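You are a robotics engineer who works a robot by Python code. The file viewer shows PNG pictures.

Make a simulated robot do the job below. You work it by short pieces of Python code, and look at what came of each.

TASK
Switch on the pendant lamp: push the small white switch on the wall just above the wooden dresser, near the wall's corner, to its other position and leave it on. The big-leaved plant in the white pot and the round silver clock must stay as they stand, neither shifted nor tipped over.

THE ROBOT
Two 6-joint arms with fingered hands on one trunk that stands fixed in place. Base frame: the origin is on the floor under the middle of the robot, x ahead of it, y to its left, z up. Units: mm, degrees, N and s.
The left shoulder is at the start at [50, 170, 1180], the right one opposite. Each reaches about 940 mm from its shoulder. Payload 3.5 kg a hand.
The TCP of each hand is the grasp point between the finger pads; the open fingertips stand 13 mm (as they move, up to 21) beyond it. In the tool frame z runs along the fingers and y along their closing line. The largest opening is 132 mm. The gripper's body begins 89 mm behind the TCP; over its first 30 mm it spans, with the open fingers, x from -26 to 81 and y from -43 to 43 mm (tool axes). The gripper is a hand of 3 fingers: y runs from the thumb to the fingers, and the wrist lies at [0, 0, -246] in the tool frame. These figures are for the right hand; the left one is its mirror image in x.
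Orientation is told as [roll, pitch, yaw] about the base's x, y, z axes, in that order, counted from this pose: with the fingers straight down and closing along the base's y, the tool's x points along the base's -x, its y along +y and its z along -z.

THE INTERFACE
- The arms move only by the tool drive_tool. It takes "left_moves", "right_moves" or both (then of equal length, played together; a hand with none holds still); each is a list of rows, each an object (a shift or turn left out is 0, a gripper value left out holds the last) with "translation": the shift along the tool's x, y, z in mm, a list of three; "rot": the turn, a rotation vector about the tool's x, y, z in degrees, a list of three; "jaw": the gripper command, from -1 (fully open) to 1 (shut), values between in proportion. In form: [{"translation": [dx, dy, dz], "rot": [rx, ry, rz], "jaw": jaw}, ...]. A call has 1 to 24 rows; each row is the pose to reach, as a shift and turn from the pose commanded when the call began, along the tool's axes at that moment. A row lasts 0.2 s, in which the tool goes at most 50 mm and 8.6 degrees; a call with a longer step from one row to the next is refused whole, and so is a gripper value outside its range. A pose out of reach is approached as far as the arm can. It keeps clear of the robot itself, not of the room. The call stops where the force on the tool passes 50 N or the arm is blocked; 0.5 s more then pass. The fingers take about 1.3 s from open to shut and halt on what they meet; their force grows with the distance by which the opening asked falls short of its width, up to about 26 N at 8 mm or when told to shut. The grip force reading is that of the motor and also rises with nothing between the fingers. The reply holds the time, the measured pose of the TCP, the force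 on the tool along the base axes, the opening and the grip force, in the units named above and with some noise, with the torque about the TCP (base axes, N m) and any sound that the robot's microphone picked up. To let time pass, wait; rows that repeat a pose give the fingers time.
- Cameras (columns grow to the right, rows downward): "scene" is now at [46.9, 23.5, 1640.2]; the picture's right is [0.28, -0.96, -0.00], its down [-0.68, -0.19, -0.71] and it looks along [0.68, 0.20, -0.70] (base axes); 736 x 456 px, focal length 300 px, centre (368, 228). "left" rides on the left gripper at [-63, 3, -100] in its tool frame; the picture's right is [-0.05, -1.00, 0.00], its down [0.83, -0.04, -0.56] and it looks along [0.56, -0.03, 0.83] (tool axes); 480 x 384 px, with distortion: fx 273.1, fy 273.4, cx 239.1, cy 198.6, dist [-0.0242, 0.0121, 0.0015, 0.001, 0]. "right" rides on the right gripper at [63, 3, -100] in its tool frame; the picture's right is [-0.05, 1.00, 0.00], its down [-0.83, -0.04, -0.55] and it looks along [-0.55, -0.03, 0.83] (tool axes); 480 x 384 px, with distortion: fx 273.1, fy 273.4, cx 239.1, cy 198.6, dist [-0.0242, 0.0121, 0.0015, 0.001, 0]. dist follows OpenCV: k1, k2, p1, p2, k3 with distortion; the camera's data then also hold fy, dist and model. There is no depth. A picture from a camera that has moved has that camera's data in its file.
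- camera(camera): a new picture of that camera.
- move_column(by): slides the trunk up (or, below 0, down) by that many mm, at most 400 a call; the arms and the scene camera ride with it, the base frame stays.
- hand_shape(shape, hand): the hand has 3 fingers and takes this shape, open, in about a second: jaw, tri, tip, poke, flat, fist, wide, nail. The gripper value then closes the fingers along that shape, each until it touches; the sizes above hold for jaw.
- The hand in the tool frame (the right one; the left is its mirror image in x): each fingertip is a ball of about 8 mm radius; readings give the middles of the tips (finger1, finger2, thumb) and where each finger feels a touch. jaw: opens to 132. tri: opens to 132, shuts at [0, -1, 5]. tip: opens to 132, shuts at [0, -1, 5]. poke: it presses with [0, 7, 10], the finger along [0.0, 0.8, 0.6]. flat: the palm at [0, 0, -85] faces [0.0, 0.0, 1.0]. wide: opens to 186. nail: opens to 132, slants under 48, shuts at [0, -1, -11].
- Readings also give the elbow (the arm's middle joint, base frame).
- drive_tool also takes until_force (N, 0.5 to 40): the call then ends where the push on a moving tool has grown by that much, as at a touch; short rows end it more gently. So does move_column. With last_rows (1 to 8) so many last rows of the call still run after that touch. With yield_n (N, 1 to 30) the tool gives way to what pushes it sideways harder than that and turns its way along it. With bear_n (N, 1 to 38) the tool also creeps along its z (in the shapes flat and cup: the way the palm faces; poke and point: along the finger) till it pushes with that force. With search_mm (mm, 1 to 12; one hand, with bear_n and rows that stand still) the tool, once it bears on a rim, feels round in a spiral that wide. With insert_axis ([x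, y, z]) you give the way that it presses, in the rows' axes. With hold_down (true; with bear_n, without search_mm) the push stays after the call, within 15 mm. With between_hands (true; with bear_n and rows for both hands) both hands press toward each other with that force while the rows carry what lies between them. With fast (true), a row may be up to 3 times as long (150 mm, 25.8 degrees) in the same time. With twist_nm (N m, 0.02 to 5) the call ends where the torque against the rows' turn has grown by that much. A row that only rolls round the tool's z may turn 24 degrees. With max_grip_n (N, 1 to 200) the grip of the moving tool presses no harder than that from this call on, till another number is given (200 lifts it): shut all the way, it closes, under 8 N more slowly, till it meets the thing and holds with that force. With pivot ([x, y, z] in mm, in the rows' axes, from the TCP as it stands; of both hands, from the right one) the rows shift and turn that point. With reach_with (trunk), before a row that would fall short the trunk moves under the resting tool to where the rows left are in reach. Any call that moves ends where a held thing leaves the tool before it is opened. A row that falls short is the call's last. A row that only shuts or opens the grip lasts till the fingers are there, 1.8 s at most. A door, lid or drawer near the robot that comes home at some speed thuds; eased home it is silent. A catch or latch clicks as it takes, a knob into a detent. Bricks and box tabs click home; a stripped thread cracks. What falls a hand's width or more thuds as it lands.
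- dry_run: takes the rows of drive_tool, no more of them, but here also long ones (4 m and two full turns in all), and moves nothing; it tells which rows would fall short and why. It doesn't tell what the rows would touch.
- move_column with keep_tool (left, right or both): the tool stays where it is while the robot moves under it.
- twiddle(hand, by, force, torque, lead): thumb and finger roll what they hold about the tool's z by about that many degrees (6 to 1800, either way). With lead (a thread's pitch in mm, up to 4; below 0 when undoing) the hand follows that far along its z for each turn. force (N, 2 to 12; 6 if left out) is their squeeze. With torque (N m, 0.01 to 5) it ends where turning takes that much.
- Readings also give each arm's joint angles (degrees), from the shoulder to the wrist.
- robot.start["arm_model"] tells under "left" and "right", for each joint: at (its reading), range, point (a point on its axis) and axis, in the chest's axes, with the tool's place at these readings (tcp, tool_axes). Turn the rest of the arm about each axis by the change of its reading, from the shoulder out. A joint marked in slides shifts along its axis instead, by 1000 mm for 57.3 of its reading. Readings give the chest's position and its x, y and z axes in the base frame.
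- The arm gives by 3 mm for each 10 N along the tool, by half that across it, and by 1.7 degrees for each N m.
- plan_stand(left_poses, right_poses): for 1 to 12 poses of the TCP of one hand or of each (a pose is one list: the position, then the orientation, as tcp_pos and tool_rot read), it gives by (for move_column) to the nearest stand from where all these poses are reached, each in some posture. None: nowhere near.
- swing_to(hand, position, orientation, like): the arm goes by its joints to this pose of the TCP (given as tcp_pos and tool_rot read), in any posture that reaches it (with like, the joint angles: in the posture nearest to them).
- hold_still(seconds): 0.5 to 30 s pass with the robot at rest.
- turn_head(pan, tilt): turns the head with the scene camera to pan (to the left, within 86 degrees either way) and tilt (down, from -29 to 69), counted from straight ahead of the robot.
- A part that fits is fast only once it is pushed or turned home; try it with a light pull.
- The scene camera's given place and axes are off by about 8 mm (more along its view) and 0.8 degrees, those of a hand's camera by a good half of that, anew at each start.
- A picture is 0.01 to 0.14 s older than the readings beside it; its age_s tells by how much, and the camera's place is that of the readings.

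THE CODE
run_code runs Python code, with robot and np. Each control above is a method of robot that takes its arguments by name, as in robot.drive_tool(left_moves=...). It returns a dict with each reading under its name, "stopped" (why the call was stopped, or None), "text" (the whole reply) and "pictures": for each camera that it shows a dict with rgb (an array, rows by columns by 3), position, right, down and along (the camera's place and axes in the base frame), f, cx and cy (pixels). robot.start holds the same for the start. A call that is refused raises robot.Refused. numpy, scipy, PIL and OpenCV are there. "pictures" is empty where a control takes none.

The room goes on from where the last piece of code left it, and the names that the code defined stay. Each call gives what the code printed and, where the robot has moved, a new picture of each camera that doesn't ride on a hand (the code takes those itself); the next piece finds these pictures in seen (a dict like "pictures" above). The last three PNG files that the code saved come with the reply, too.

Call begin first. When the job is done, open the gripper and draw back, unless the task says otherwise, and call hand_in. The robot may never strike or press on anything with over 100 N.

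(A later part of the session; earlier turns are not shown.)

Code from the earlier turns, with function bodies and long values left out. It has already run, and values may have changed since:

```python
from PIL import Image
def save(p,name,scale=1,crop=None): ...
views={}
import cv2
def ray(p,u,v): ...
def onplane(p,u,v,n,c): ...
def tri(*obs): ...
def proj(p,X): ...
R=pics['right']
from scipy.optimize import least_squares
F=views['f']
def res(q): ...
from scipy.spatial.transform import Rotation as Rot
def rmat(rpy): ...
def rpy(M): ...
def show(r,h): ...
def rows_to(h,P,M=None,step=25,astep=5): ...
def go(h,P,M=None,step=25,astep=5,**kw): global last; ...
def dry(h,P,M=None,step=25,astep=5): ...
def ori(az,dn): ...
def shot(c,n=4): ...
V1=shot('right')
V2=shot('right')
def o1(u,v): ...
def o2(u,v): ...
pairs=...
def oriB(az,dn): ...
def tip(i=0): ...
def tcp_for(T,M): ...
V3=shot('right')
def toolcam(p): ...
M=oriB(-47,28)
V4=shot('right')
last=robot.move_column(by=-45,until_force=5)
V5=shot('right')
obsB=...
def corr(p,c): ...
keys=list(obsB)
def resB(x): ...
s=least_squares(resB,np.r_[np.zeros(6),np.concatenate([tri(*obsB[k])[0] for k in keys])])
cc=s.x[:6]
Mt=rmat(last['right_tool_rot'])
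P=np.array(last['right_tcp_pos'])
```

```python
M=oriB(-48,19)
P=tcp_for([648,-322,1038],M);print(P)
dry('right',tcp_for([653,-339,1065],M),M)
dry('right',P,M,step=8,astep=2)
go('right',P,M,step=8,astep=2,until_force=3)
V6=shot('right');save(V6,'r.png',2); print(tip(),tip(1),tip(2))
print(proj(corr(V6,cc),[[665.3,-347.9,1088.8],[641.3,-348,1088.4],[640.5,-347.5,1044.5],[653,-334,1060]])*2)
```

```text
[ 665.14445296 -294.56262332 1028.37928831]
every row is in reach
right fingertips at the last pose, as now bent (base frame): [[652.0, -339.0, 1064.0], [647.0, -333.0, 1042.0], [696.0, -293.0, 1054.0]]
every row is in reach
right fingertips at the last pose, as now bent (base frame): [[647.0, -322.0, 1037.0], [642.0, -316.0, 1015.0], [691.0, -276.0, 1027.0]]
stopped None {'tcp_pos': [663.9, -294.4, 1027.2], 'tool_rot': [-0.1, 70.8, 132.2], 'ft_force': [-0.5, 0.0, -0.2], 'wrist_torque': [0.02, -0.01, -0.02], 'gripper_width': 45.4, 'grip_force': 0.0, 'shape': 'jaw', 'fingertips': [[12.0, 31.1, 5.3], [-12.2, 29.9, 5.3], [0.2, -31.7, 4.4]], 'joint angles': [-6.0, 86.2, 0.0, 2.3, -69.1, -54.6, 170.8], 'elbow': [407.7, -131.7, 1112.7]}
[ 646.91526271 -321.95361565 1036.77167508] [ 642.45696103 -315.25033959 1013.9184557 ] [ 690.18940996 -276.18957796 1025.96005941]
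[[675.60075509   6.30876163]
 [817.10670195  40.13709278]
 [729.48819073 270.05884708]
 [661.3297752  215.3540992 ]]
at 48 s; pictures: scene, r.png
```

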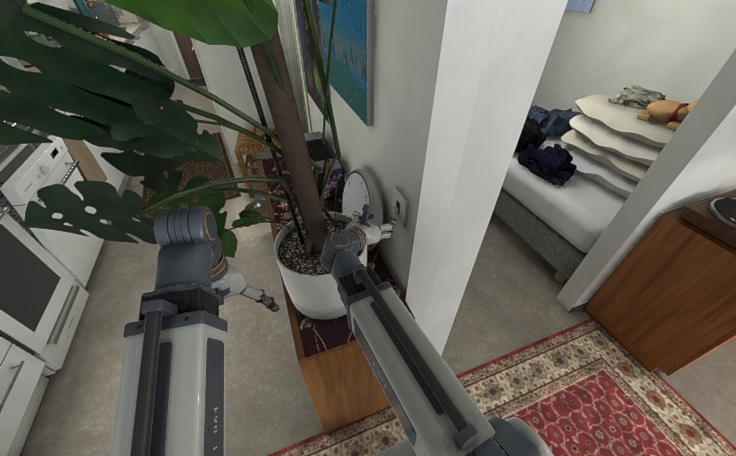

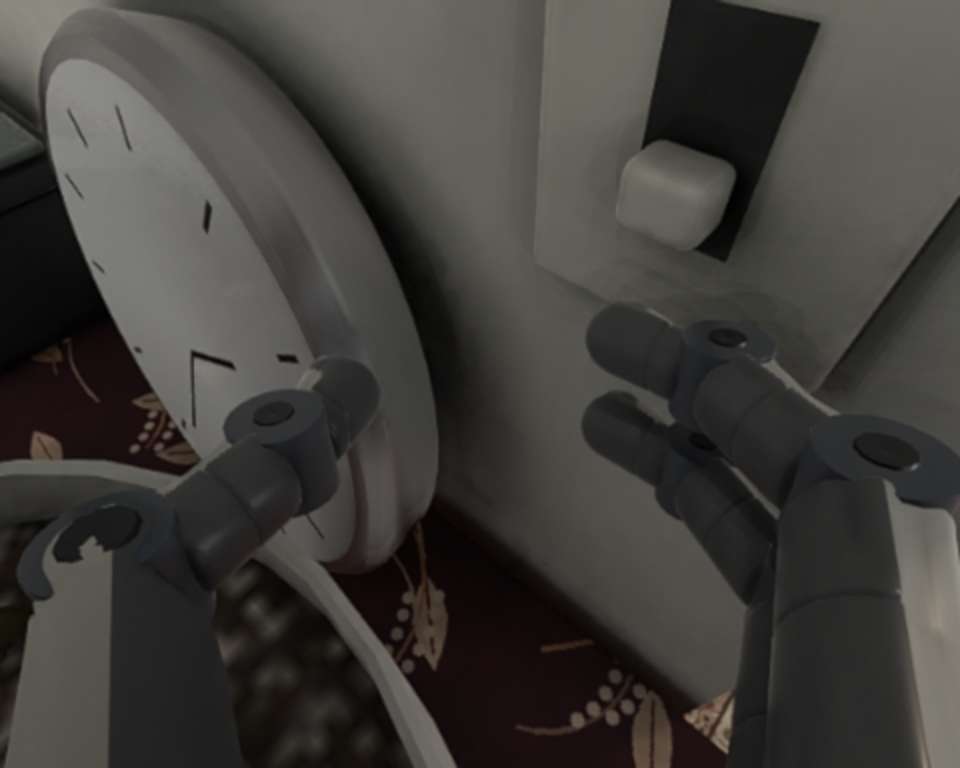

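```python
P=np.array(last['right_tcp_pos'])+np.array([652,-343,1039])-tip()
go('right',P,None,step=1.5,until_force=2)
print(last['text']);print(tip())
V7=shot('right');save(V7,'r.png',2)
```

```text
stopped stopped in row 12 (right hand): the force on the tool changed by as much as was asked; the commanded pose now lies on the row's line, as far along as the tool got {'tcp_pos': [667.9, -309.3, 1029.1], 'tool_rot': [-0.1, 70.8, 132.3], 'ft_force': [0.3, 1.3, 1.1], 'wrist_torque': [-0.05, 0.0, 0.0], 'gripper_width': 45.8, 'grip_force': 0.0, 'shape': 'jaw', 'fingertips': [[11.2, 29.9, 5.1], [-12.2, 29.9, 5.3], [0.2, -31.7, 4.4]], 'touch': [[16.1, 37.9, 9.2], None, None], 'joint angles': [-4.1, 86.5, 0.0, 2.4, -68.5, -52.9, 169.6], 'elbow': [411.9, -146.9, 1115.7]}
time: 50.5
left_tcp_pos: [451.0, 111.5, 1060.1]
left_tool_rot: [0.1, 0.1, 0.1]
left_ft_force: [-0.4, -0.4, 0.2]
left_wrist_torque: [-0.04, 0.01, -0.02]
left_gripper_width: 131.9
left_grip_force: 0.2
left_shape: jaw
left_fingertips: [[-12.1, 74.0, 4.1], [12.4, 73.1, 5.0], [-0.1, -74.5, 4.2]]
left_joint angles: [-8.4, 112.4, 0.0, 1.0, 0.0, -112.4, 98.4]
left_elbow: [357.3, 125.6, 1264.1]
right_tcp_pos: [667.9, -309.3, 1029.1]
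right_tool_rot: [-0.1, 70.8, 132.3]
right_ft_force: [0.3, 1.3, 1.1]
right_wrist_torque: [-0.05, 0.0, 0.0]
right_gripper_width: 45.8
right_grip_force: 0.0
right_shape: jaw
right_fingertips: [[11.2, 29.9, 5.1], [-12.2, 29.9, 5.3], [0.2, -31.7, 4.4]]
right_touch: [[16.1, 37.9, 9.2], -, -]
right_joint angles: [-4.1, 86.5, 0.0, 2.4, -68.5, -52.9, 169.6]
right_elbow: [411.9, -146.9, 1115.7]
right joints allow a turn about the tool's z of: [0.0, -340.0]
trunk travel left (down, up): [-622.0, 88.0]
chest position: [0.4, -0.5, 1140.4]
chest axes: [[1.0, 0.0, -0.0008], [0.0, 1.0, 0.0], [0.0008, 0.0, 1.0]]
head pan, tilt: [-20.1, 42.1]
stopped in row 12 (right hand): the force on the tool changed by as much as was asked; the commanded pose now lies on the row's line, as far along as the tool got
[ 651.545165   -335.74008604 1037.98263599]
at 50 s; pictures: scene, r.png
```

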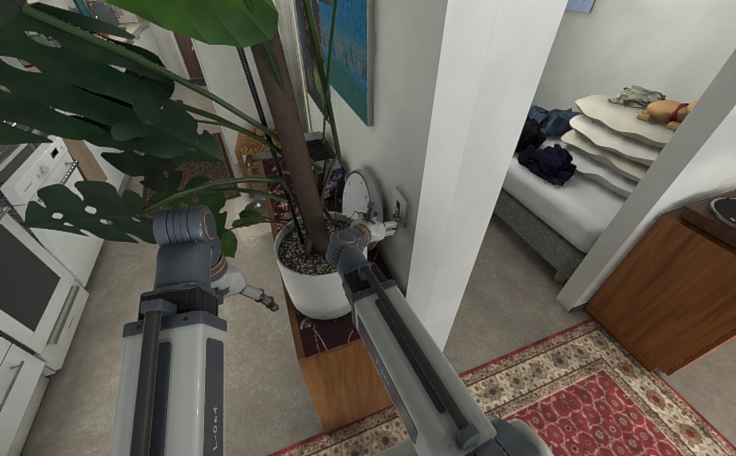

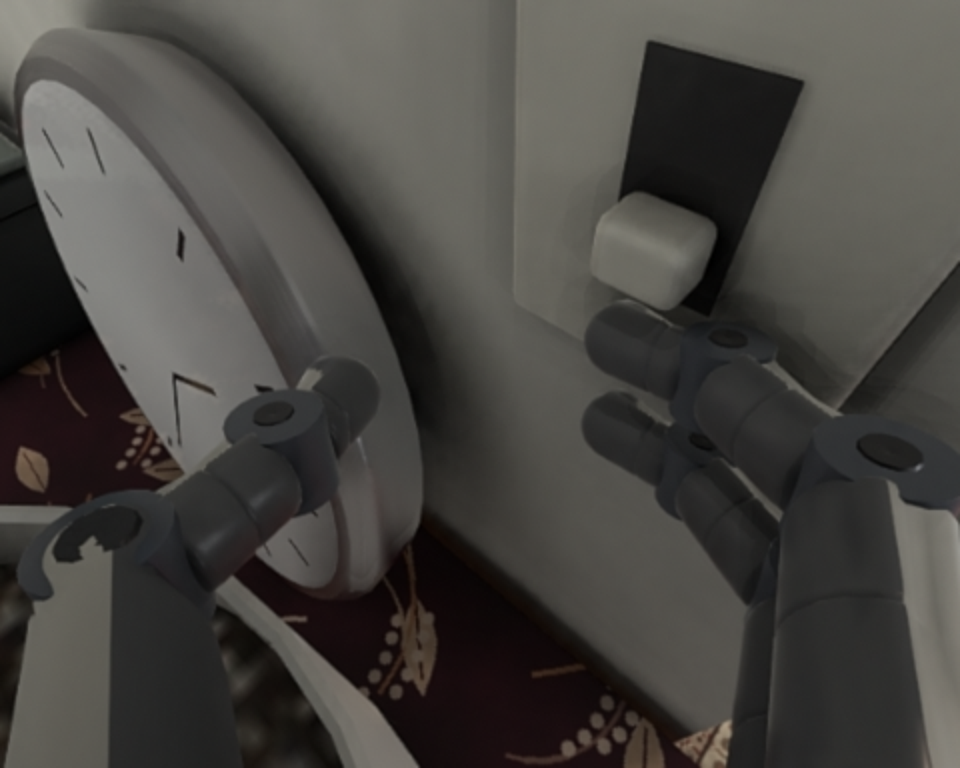

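```python
P=np.array(last['right_tcp_pos'])
go('right',P+[0,1.2,1],None,step=1.5)
P=np.array(last['right_tcp_pos'])
go('right',P+[0,0,24],None,step=1.2,until_force=8)
print([l for l in last['text'].split('\n') if not l.startswith('left')]);print(tip())
V8=shot('right');save(V8,'r.png',2)
```

```text
stopped None {'tcp_pos': [667.2, -306.7, 1030.0], 'tool_rot': [-0.1, 70.8, 132.3], 'ft_force': [0.4, 1.2, 0.3], 'wrist_torque': [0.02, 0.0, 0.0], 'gripper_width': 45.8, 'grip_force': 0.2, 'shape': 'jaw', 'fingertips': [[12.1, 31.1, 5.6], [-12.2, 29.9, 5.3], [0.2, -31.7, 4.4]], 'touch': [[15.7, 38.1, 10.1], None, None], 'joint angles': [-4.3, 86.4, 0.0, 2.4, -68.6, -53.1, 169.7], 'elbow': [411.5, -142.2, 1112.1]}
stopped None {'tcp_pos': [667.9, -307.3, 1053.6], 'tool_rot': [-1.0, 70.7, 131.2], 'ft_force': [-0.1, 0.6, -5.6], 'wrist_torque': [0.15, -0.17, -0.01], 'gripper_width': 46.0, 'grip_force': 0.1, 'shape': 'jaw', 'fingertips': [[12.1, 31.0, 4.7], [-12.2, 29.9, 5.3], [0.2, -31.7, 4.4]], 'touch': [[17.0, 37.5, -4.5], None, None], 'joint angles': [-4.3, 89.4, 0.0, 2.4, -66.5, -54.1, 166.6], 'elbow': [410.6, -143.1, 1133.6]}
['time: 55.9', 'right_tcp_pos: [667.9, -307.3, 1053.6]', 'right_tool_rot: [-1.0, 70.7, 131.2]', 'right_ft_force: [-0.1, 0.6, -5.6]', 'right_wrist_torque: [0.15, -0.17, -0.01]', 'right_gripper_width: 46.0', 'right_grip_force: 0.1', 'right_shape: jaw', 'right_fingertips: [[12.1, 31.0, 4.7], [-12.2, 29.9, 5.3], [0.2, -31.7, 4.4]]', 'right_touch: [[17.0, 37.5, -4.5], -, -]', 'right_joint angles: [-4.3, 89.4, 0.0, 2.4, -66.5, -54.1, 166.6]', 'right_elbow: [410.6, -143.1, 1133.6]', "right joints allow a turn about the tool's z of: [0.0, -340.0]", 'trunk travel left (down, up): [-622.0, 88.0]', 'chest position: [0.8, -0.9, 1140.2]', 'chest axes: [[1.0, 0.0, -0.0012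], [0.0, 1.0, 0.0002], [0.0012, -0.0002, 1.0]]', 'head pan, tilt: [-20.1, 42.1]', 'heard: click']
[ 650.5324068  -334.39260928 1063.28799404]
at 56 s; pictures: scene, r.png
```

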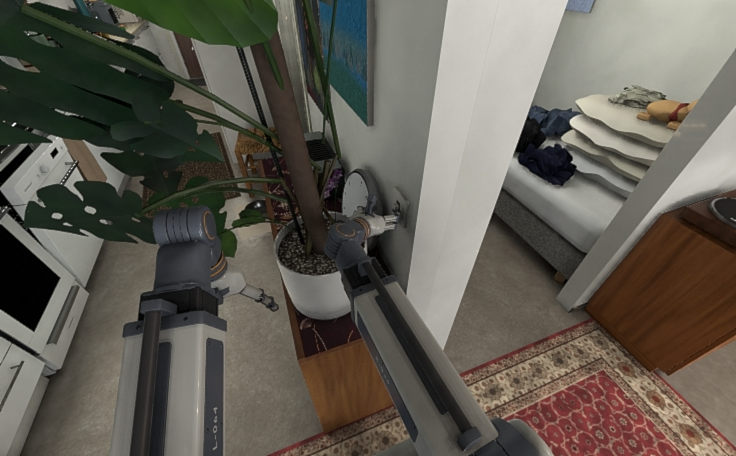

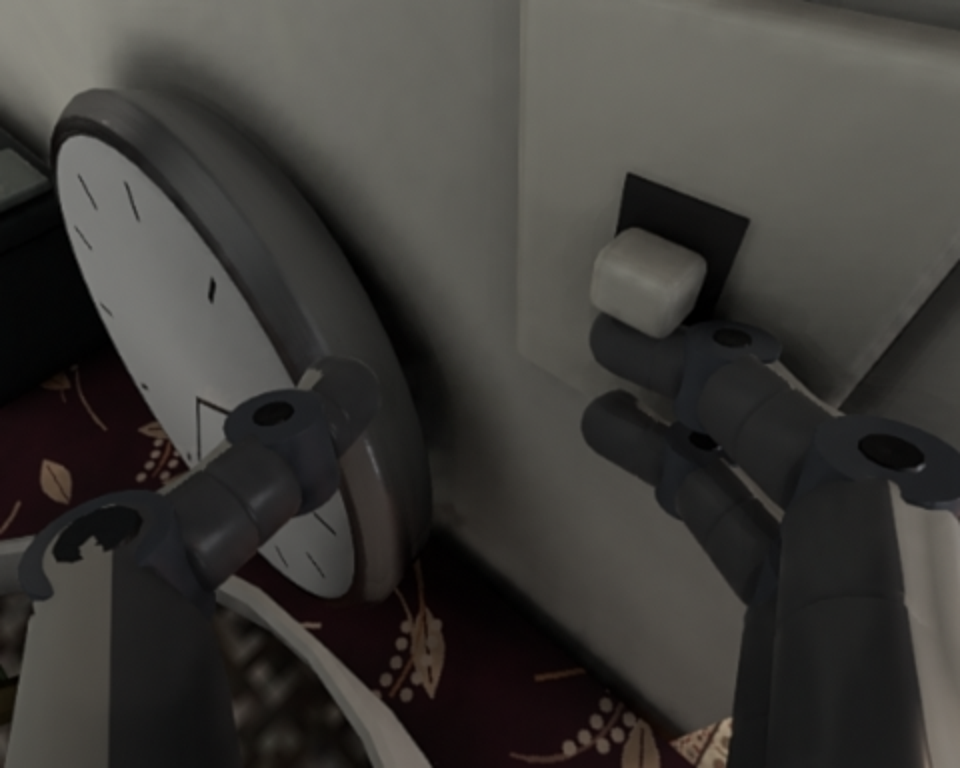

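```python
P=np.array(last['right_tcp_pos'])
go('right',P+[-1,3,-4],None,step=1.5)
go('right',P+[-22,28,-3],None,step=6)
print([l for l in last['text'].split('\n') if 'heard' in l])
go('right',[625.6,-260.6,1072.4],oriB(-47,28),step=8,astep=2,until_force=4)
V9=shot('right');save(V9,'r.png',2)
q=corr(V9,cc)
print(proj(q,[[665.3,-347.9,1088.8],[641.3,-348,1088.4],[640.5,-347.5,1044.5],[653,-334,1060],[653,-334,1072]])*2)
```

```text
stopped None {'tcp_pos': [667.7, -304.5, 1049.6], 'tool_rot': [-0.2, 70.8, 132.2], 'ft_force': [-0.5, -0.1, 1.1], 'wrist_torque': [0.0, 0.01, -0.03], 'gripper_width': 45.9, 'grip_force': 0.0, 'shape': 'jaw', 'fingertips': [[12.1, 31.0, 4.7], [-12.2, 29.9, 5.3], [0.2, -31.7, 4.4]], 'joint angles': [-4.7, 89.0, 0.0, 2.4, -67.0, -54.4, 167.0], 'elbow': [410.8, -137.7, 1130.7]}
stopped None {'tcp_pos': [645.1, -279.4, 1050.5], 'tool_rot': [0.0, 70.9, 132.3], 'ft_force': [0.2, -0.2, 0.1], 'wrist_torque': [0.0, 0.03, 0.0], 'gripper_width': 45.9, 'grip_force': 0.0, 'shape': 'jaw', 'fingertips': [[12.1, 31.0, 4.7], [-12.2, 29.9, 5.3], [0.2, -31.7, 4.4]], 'joint angles': [-8.1, 89.1, 0.0, 1.2, -67.7, -57.6, 168.4], 'elbow': [390.1, -120.9, 1130.5]}
[]
stopped None {'tcp_pos': [626.1, -261.0, 1073.7], 'tool_rot': [0.2, 62.2, 132.9], 'ft_force': [0.0, -0.5, -0.8], 'wrist_torque': [0.01, 0.01, -0.04], 'gripper_width': 45.9, 'grip_force': 0.0, 'shape': 'jaw', 'fingertips': [[12.1, 31.0, 4.7], [-12.2, 29.9, 5.3], [0.2, -31.7, 4.4]], 'joint angles': [-9.3, 96.4, 0.0, 0.9, -54.9, -64.4, 156.8], 'elbow': [382.3, -116.6, 1171.8]}
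[[587.81933988  84.13522424]
 [663.84882317 119.71769031]
 [630.74402342 244.94007168]
 [580.88087658 213.76410223]
 [586.17054131 181.02379918]]
at 61 s; pictures: scene, r.png
```

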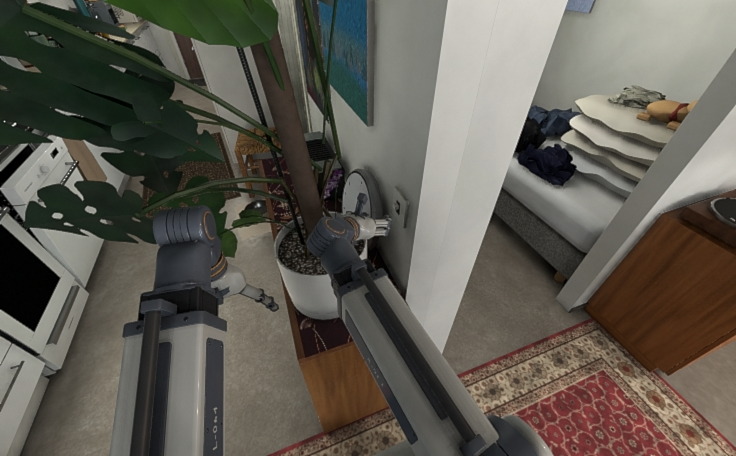

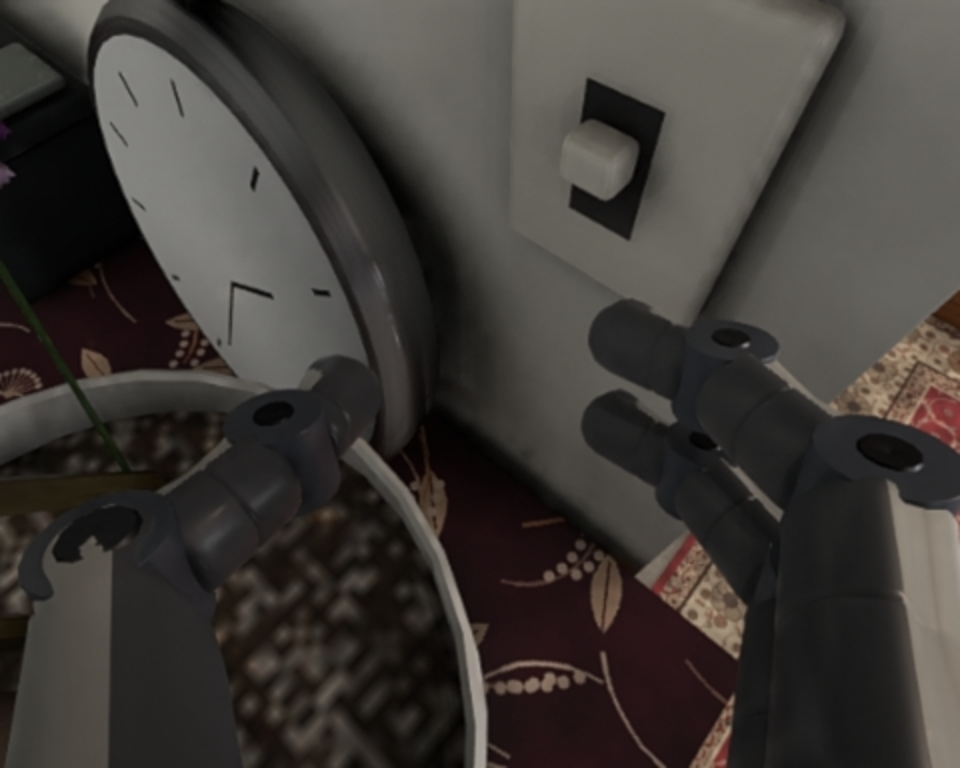

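```python
last=robot.move_column(by=45,until_force=5); show(last,'right')
go('right',[541,-231,1135],oriB(-40,60),step=10,astep=3,until_force=6)
go('right',[475,-240,1130],oriB(-20,80),step=10,astep=3,until_force=6)
last=robot.drive_tool(right_moves=[{'jaw':-1}]); show(last,'right')
after={}
for nm,(pa,ti) in {'d':(85,-5),'e':(-85,-5),'f':(-20,42)}.items():
    last=robot.turn_head(pan=pa,tilt=ti)
    p=shot('scene',2); after[nm]=p
    print(nm,views[nm]['rgb'].mean((0,1)).round(1),p['rgb'].mean((0,1)).round(1))
    Image.fromarray(np.vstack([views[nm]['rgb'],p['rgb']]).astype(np.uint8)).resize((1104,1368),Image.BICUBIC).save(nm+'.png')
```

```text
stopped None {'tcp_pos': [626.4, -261.0, 1118.0], 'tool_rot': [0.2, 62.2, 132.9], 'ft_force': [0.5, -0.4, 0.5], 'wrist_torque': [0.04, -0.03, 0.02], 'gripper_width': 45.9, 'grip_force': 0.0, 'shape': 'jaw', 'fingertips': [[12.1, 31.0, 4.7], [-12.2, 29.9, 5.3], [0.2, -31.7, 4.4]], 'joint angles': [-9.3, 96.4, 0.0, 0.9, -55.0, -64.5, 156.9], 'elbow': [379.5, -117.1, 1220.5]}
stopped None {'tcp_pos': [539.9, -230.9, 1135.8], 'tool_rot': [-0.4, 30.0, 140.0], 'ft_force': [0.4, 1.0, -0.2], 'wrist_torque': [-0.02, -0.02, 0.03], 'gripper_width': 45.9, 'grip_force': 0.1, 'shape': 'jaw', 'fingertips': [[12.1, 31.0, 4.7], [-12.2, 29.9, 5.3], [0.2, -31.7, 4.4]], 'joint angles': [-2.5, 112.6, 0.0, 0.4, -19.4, -89.2, 128.5], 'elbow': [352.6, -157.8, 1308.5]}
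stopped None {'tcp_pos': [475.5, -238.8, 1130.8], 'tool_rot': [0.1, 9.7, 160.2], 'ft_force': [-0.4, -0.7, 0.0], 'wrist_torque': [0.0, 0.04, 0.05], 'gripper_width': 45.9, 'grip_force': 0.1, 'shape': 'jaw', 'fingertips': [[12.1, 31.0, 4.7], [-12.2, 29.9, 5.3], [0.2, -31.7, 4.4]], 'joint angles': [8.0, 115.8, 0.0, 0.8, -2.2, -106.3, 101.0], 'elbow': [347.6, -213.4, 1326.0]}
stopped None {'tcp_pos': [475.7, -238.8, 1130.9], 'tool_rot': [0.1, 9.7, 160.2], 'ft_force': [-0.5, 0.9, -0.1], 'mean force': [-0.13, -0.01, 0.01], 'wrist_torque': [0.03, 0.01, 0.01], 'gripper_width': 131.1, 'grip_force': 0.0, 'shape': 'jaw', 'fingertips': [[11.8, 73.3, 5.1], [-12.1, 74.6, 5.5], [0.1, -76.2, 4.0]], 'joint angles': [8.0, 115.8, 0.0, 0.8, -2.2, -106.3, 101.1], 'elbow': [347.6, -213.4, 1326.0]}
d [132.3 135.1 133.1] [126.3 125.8 123. ]
e [143.6 140.9 130.9] [141.6 136.7 126.3]
f [98.7 95.8 86.7] [95.3 91.3 82. ]
at 79 s; pictures: scene, d.png, e.png, f.png
```

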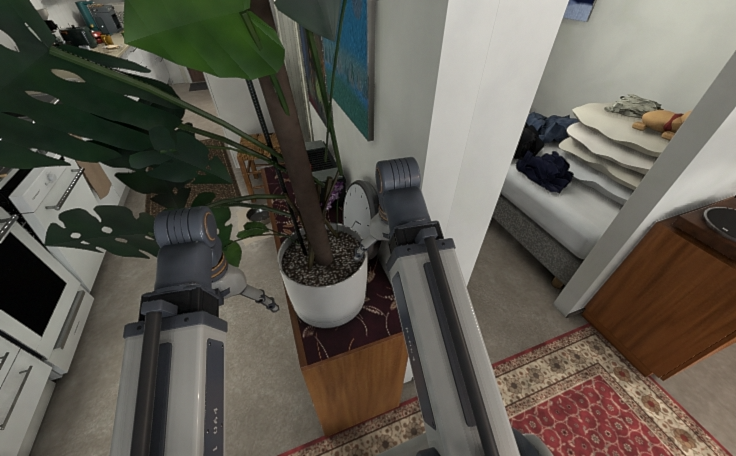

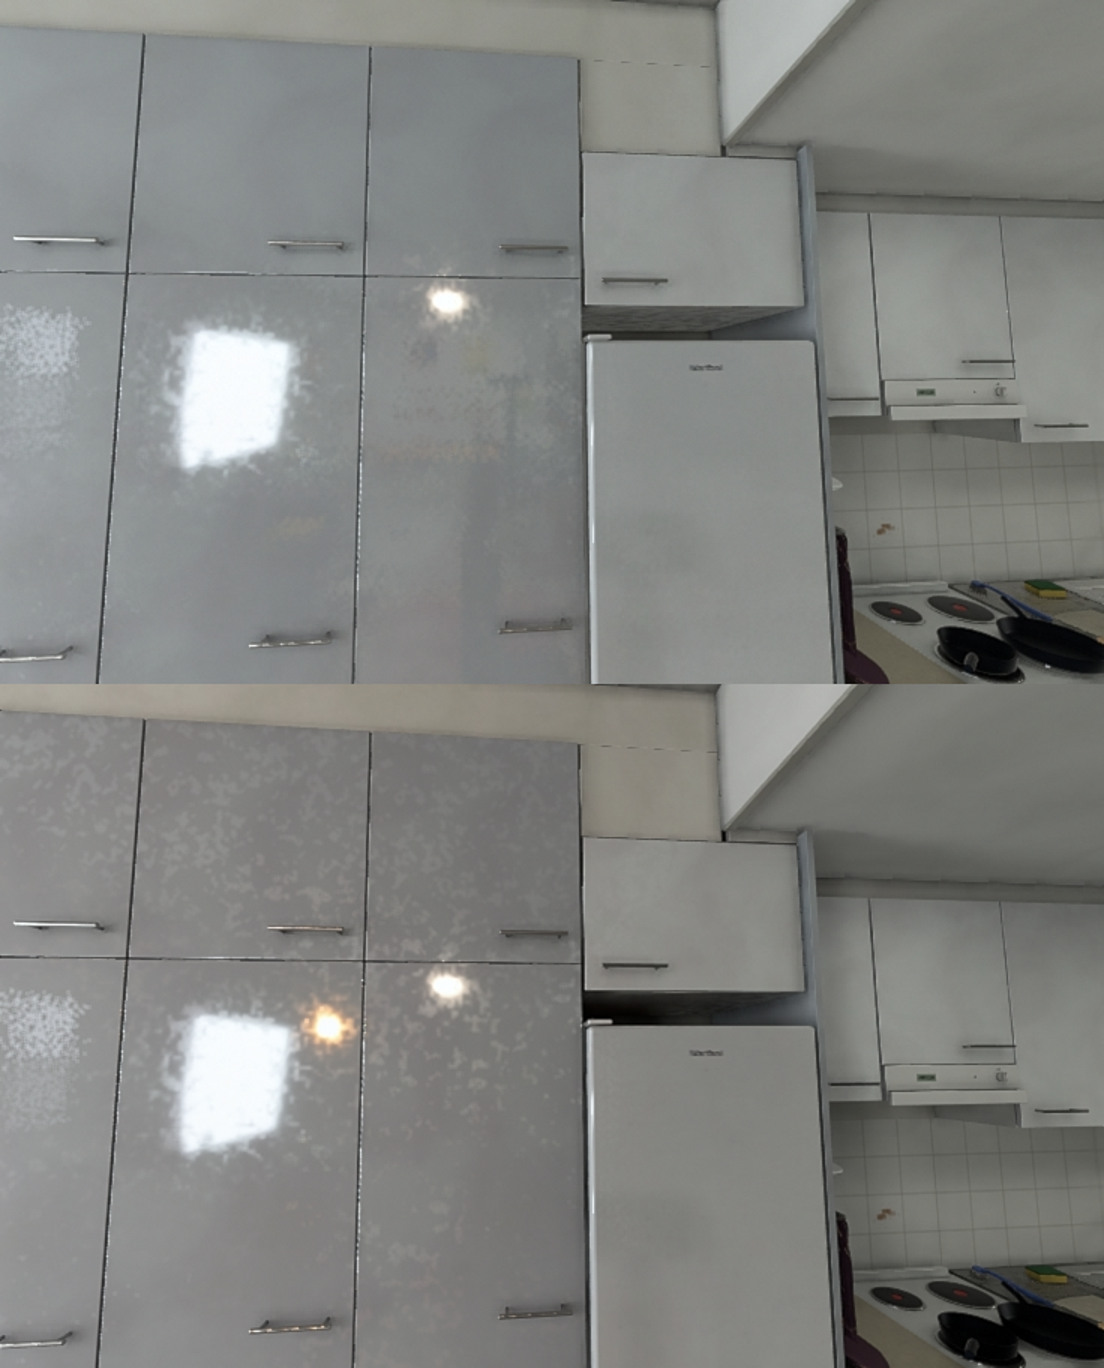

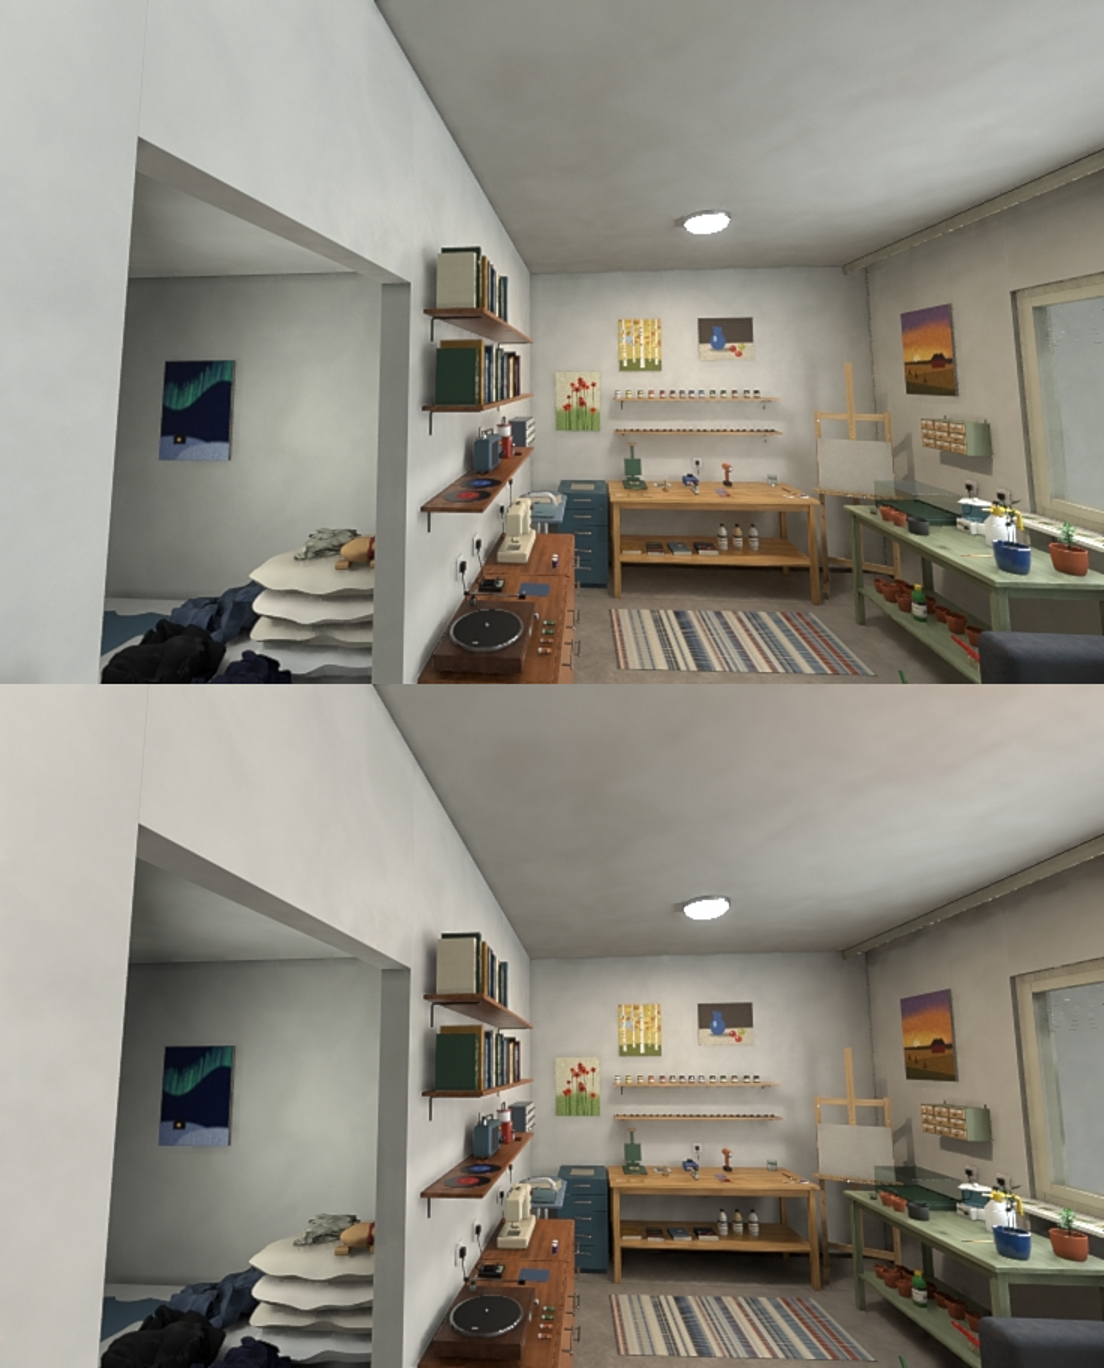

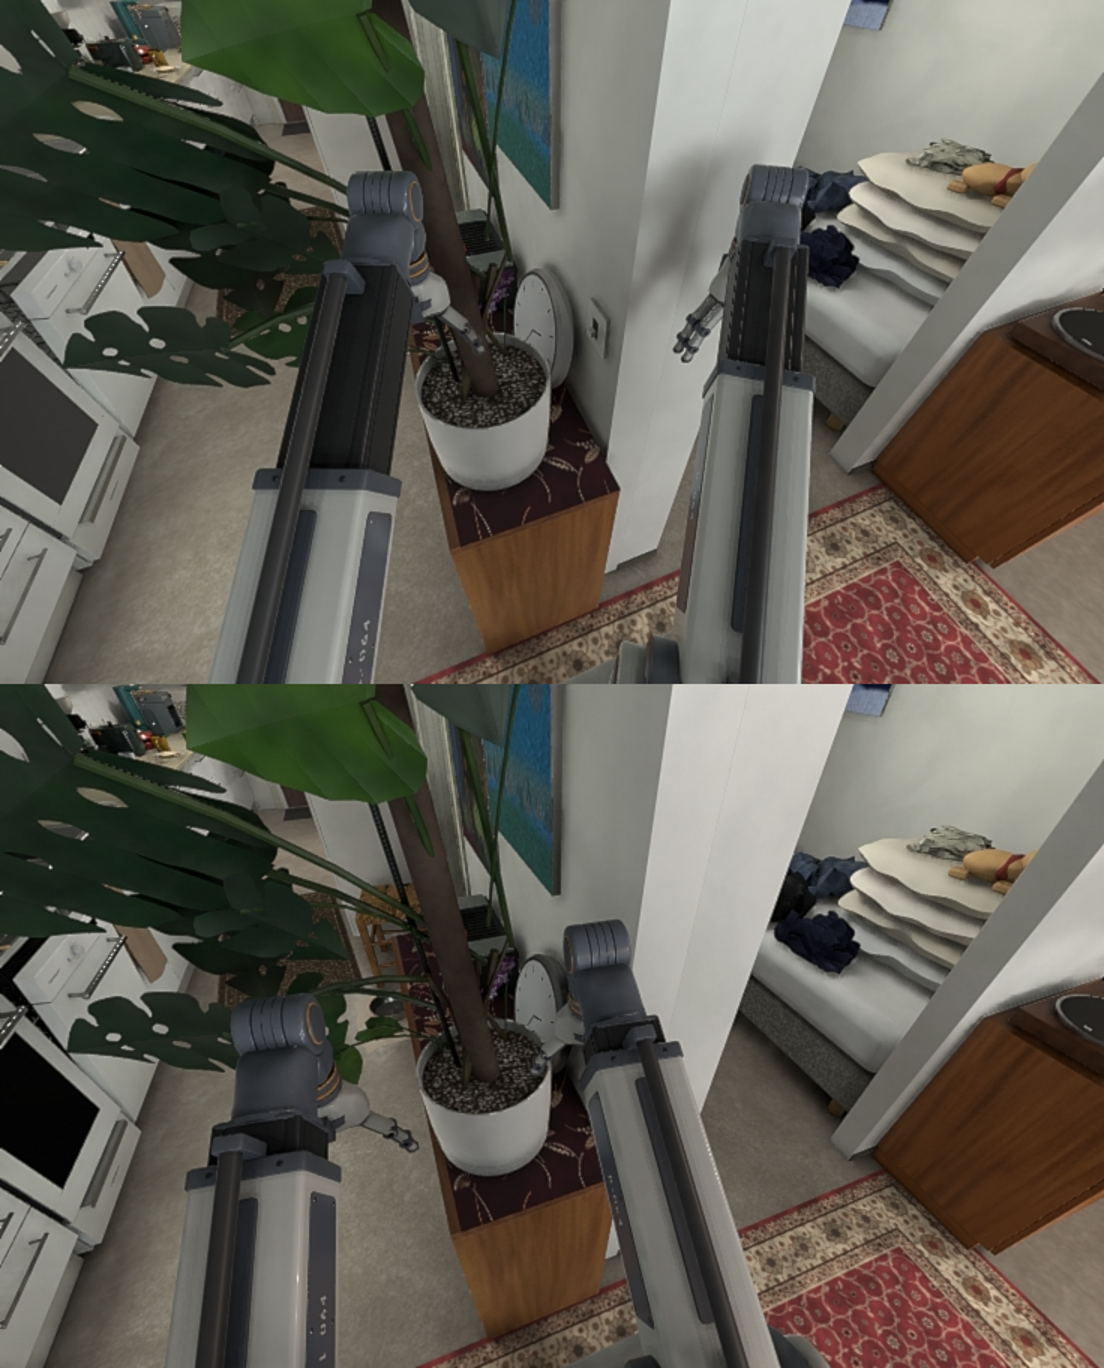

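```python
go('right',[425,-440,1120],oriB(-20,86),step=12,astep=3,until_force=6)
G=shot('scene',6)
print(G['position'],G['along'],F['position'],F['along'])
a=cv2.cvtColor(F['rgb'].astype(np.uint8),cv2.COLOR_RGB2GRAY);b=cv2.cvtColor(G['rgb'].astype(np.uint8),cv2.COLOR_RGB2GRAY)
for nm,(x0,y0,x1,y1) in {'counter(bg)':(45,12,105,45),'green leaf':(115,10,200,70),'low leaf':(38,200,100,255),'pot soil':(290,255,360,290),'pot base':(295,300,365,330),'dresser(bg)':(300,335,400,365),'clock':(345,178,385,225),'painting(bg)':(345,90,380,145)}.items():
    m=cv2.matchTemplate(b[y0-8:y1+8,x0-8:x1+8],a[y0:y1,x0:x1],cv2.TM_CCOEFF_NORMED); _,mx,_,loc=cv2.minMaxLoc(m); print(nm,loc[0]-8,loc[1]-8,round(mx,2))
Image.fromarray(np.hstack([F['rgb'][160:340,270:420],G['rgb'][160:340,270:420]]).astype(np.uint8)).resize((1500,900),Image.BICUBIC).save('cmp.png')
```

```text
stopped None {'tcp_pos': [424.0, -439.5, 1117.7], 'tool_rot': [0.2, 4.2, 159.7], 'ft_force': [0.3, 0.0, 0.0], 'wrist_torque': [-0.04, 0.04, 0.01], 'gripper_width': 131.2, 'grip_force': 0.0, 'shape': 'jaw', 'fingertips': [[11.8, 73.3, 5.1], [-12.1, 74.6, 5.5], [0.1, -76.2, 4.0]], 'joint angles': [36.4, 112.0, 0.0, 3.3, 1.1, -107.9, 74.2], 'elbow': [331.8, -375.9, 1324.5]}
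[  47.   -31.8 1646.4] [ 0.6985 -0.2537 -0.6692] [  47.2  -32.4 1644.4] [ 0.6965 -0.2548 -0.6708]
counter(bg) 2 1 0.96
green leaf 2 2 0.95
low leaf 2 1 0.97
pot soil 1 1 0.99
pot base 1 1 0.99
dresser(bg) 1 1 0.97
clock 1 1 0.94
painting(bg) 1 1 1.0
at 88 s; pictures: scene, cmp.png
```

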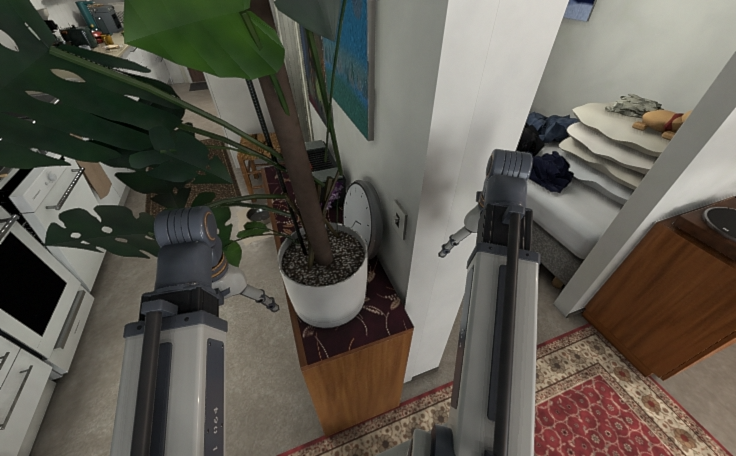

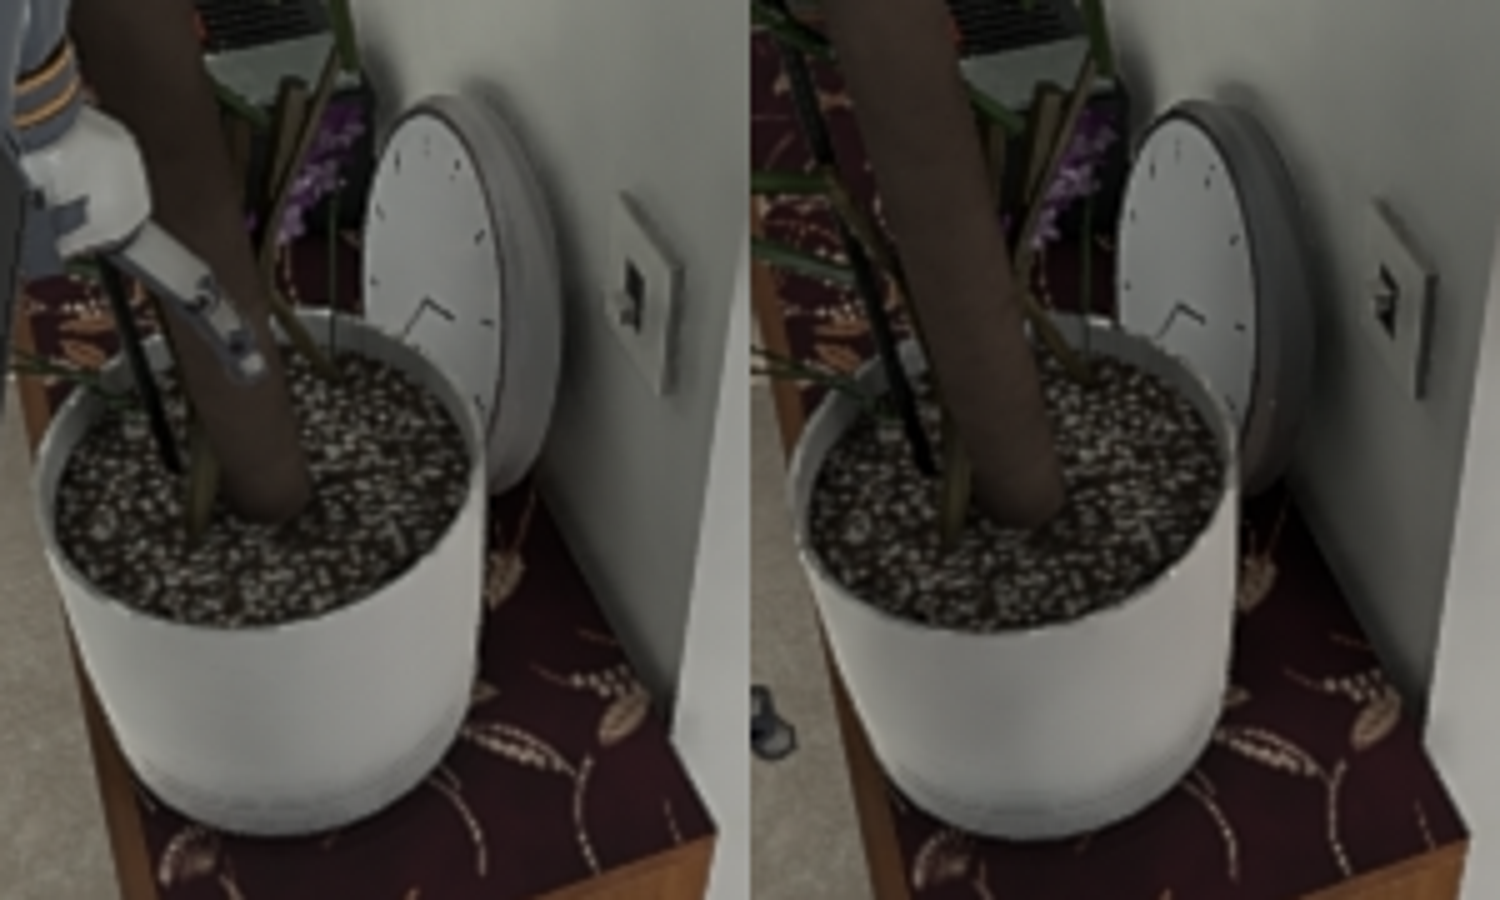

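Request:
hand_in()

```text
Handed in.
```

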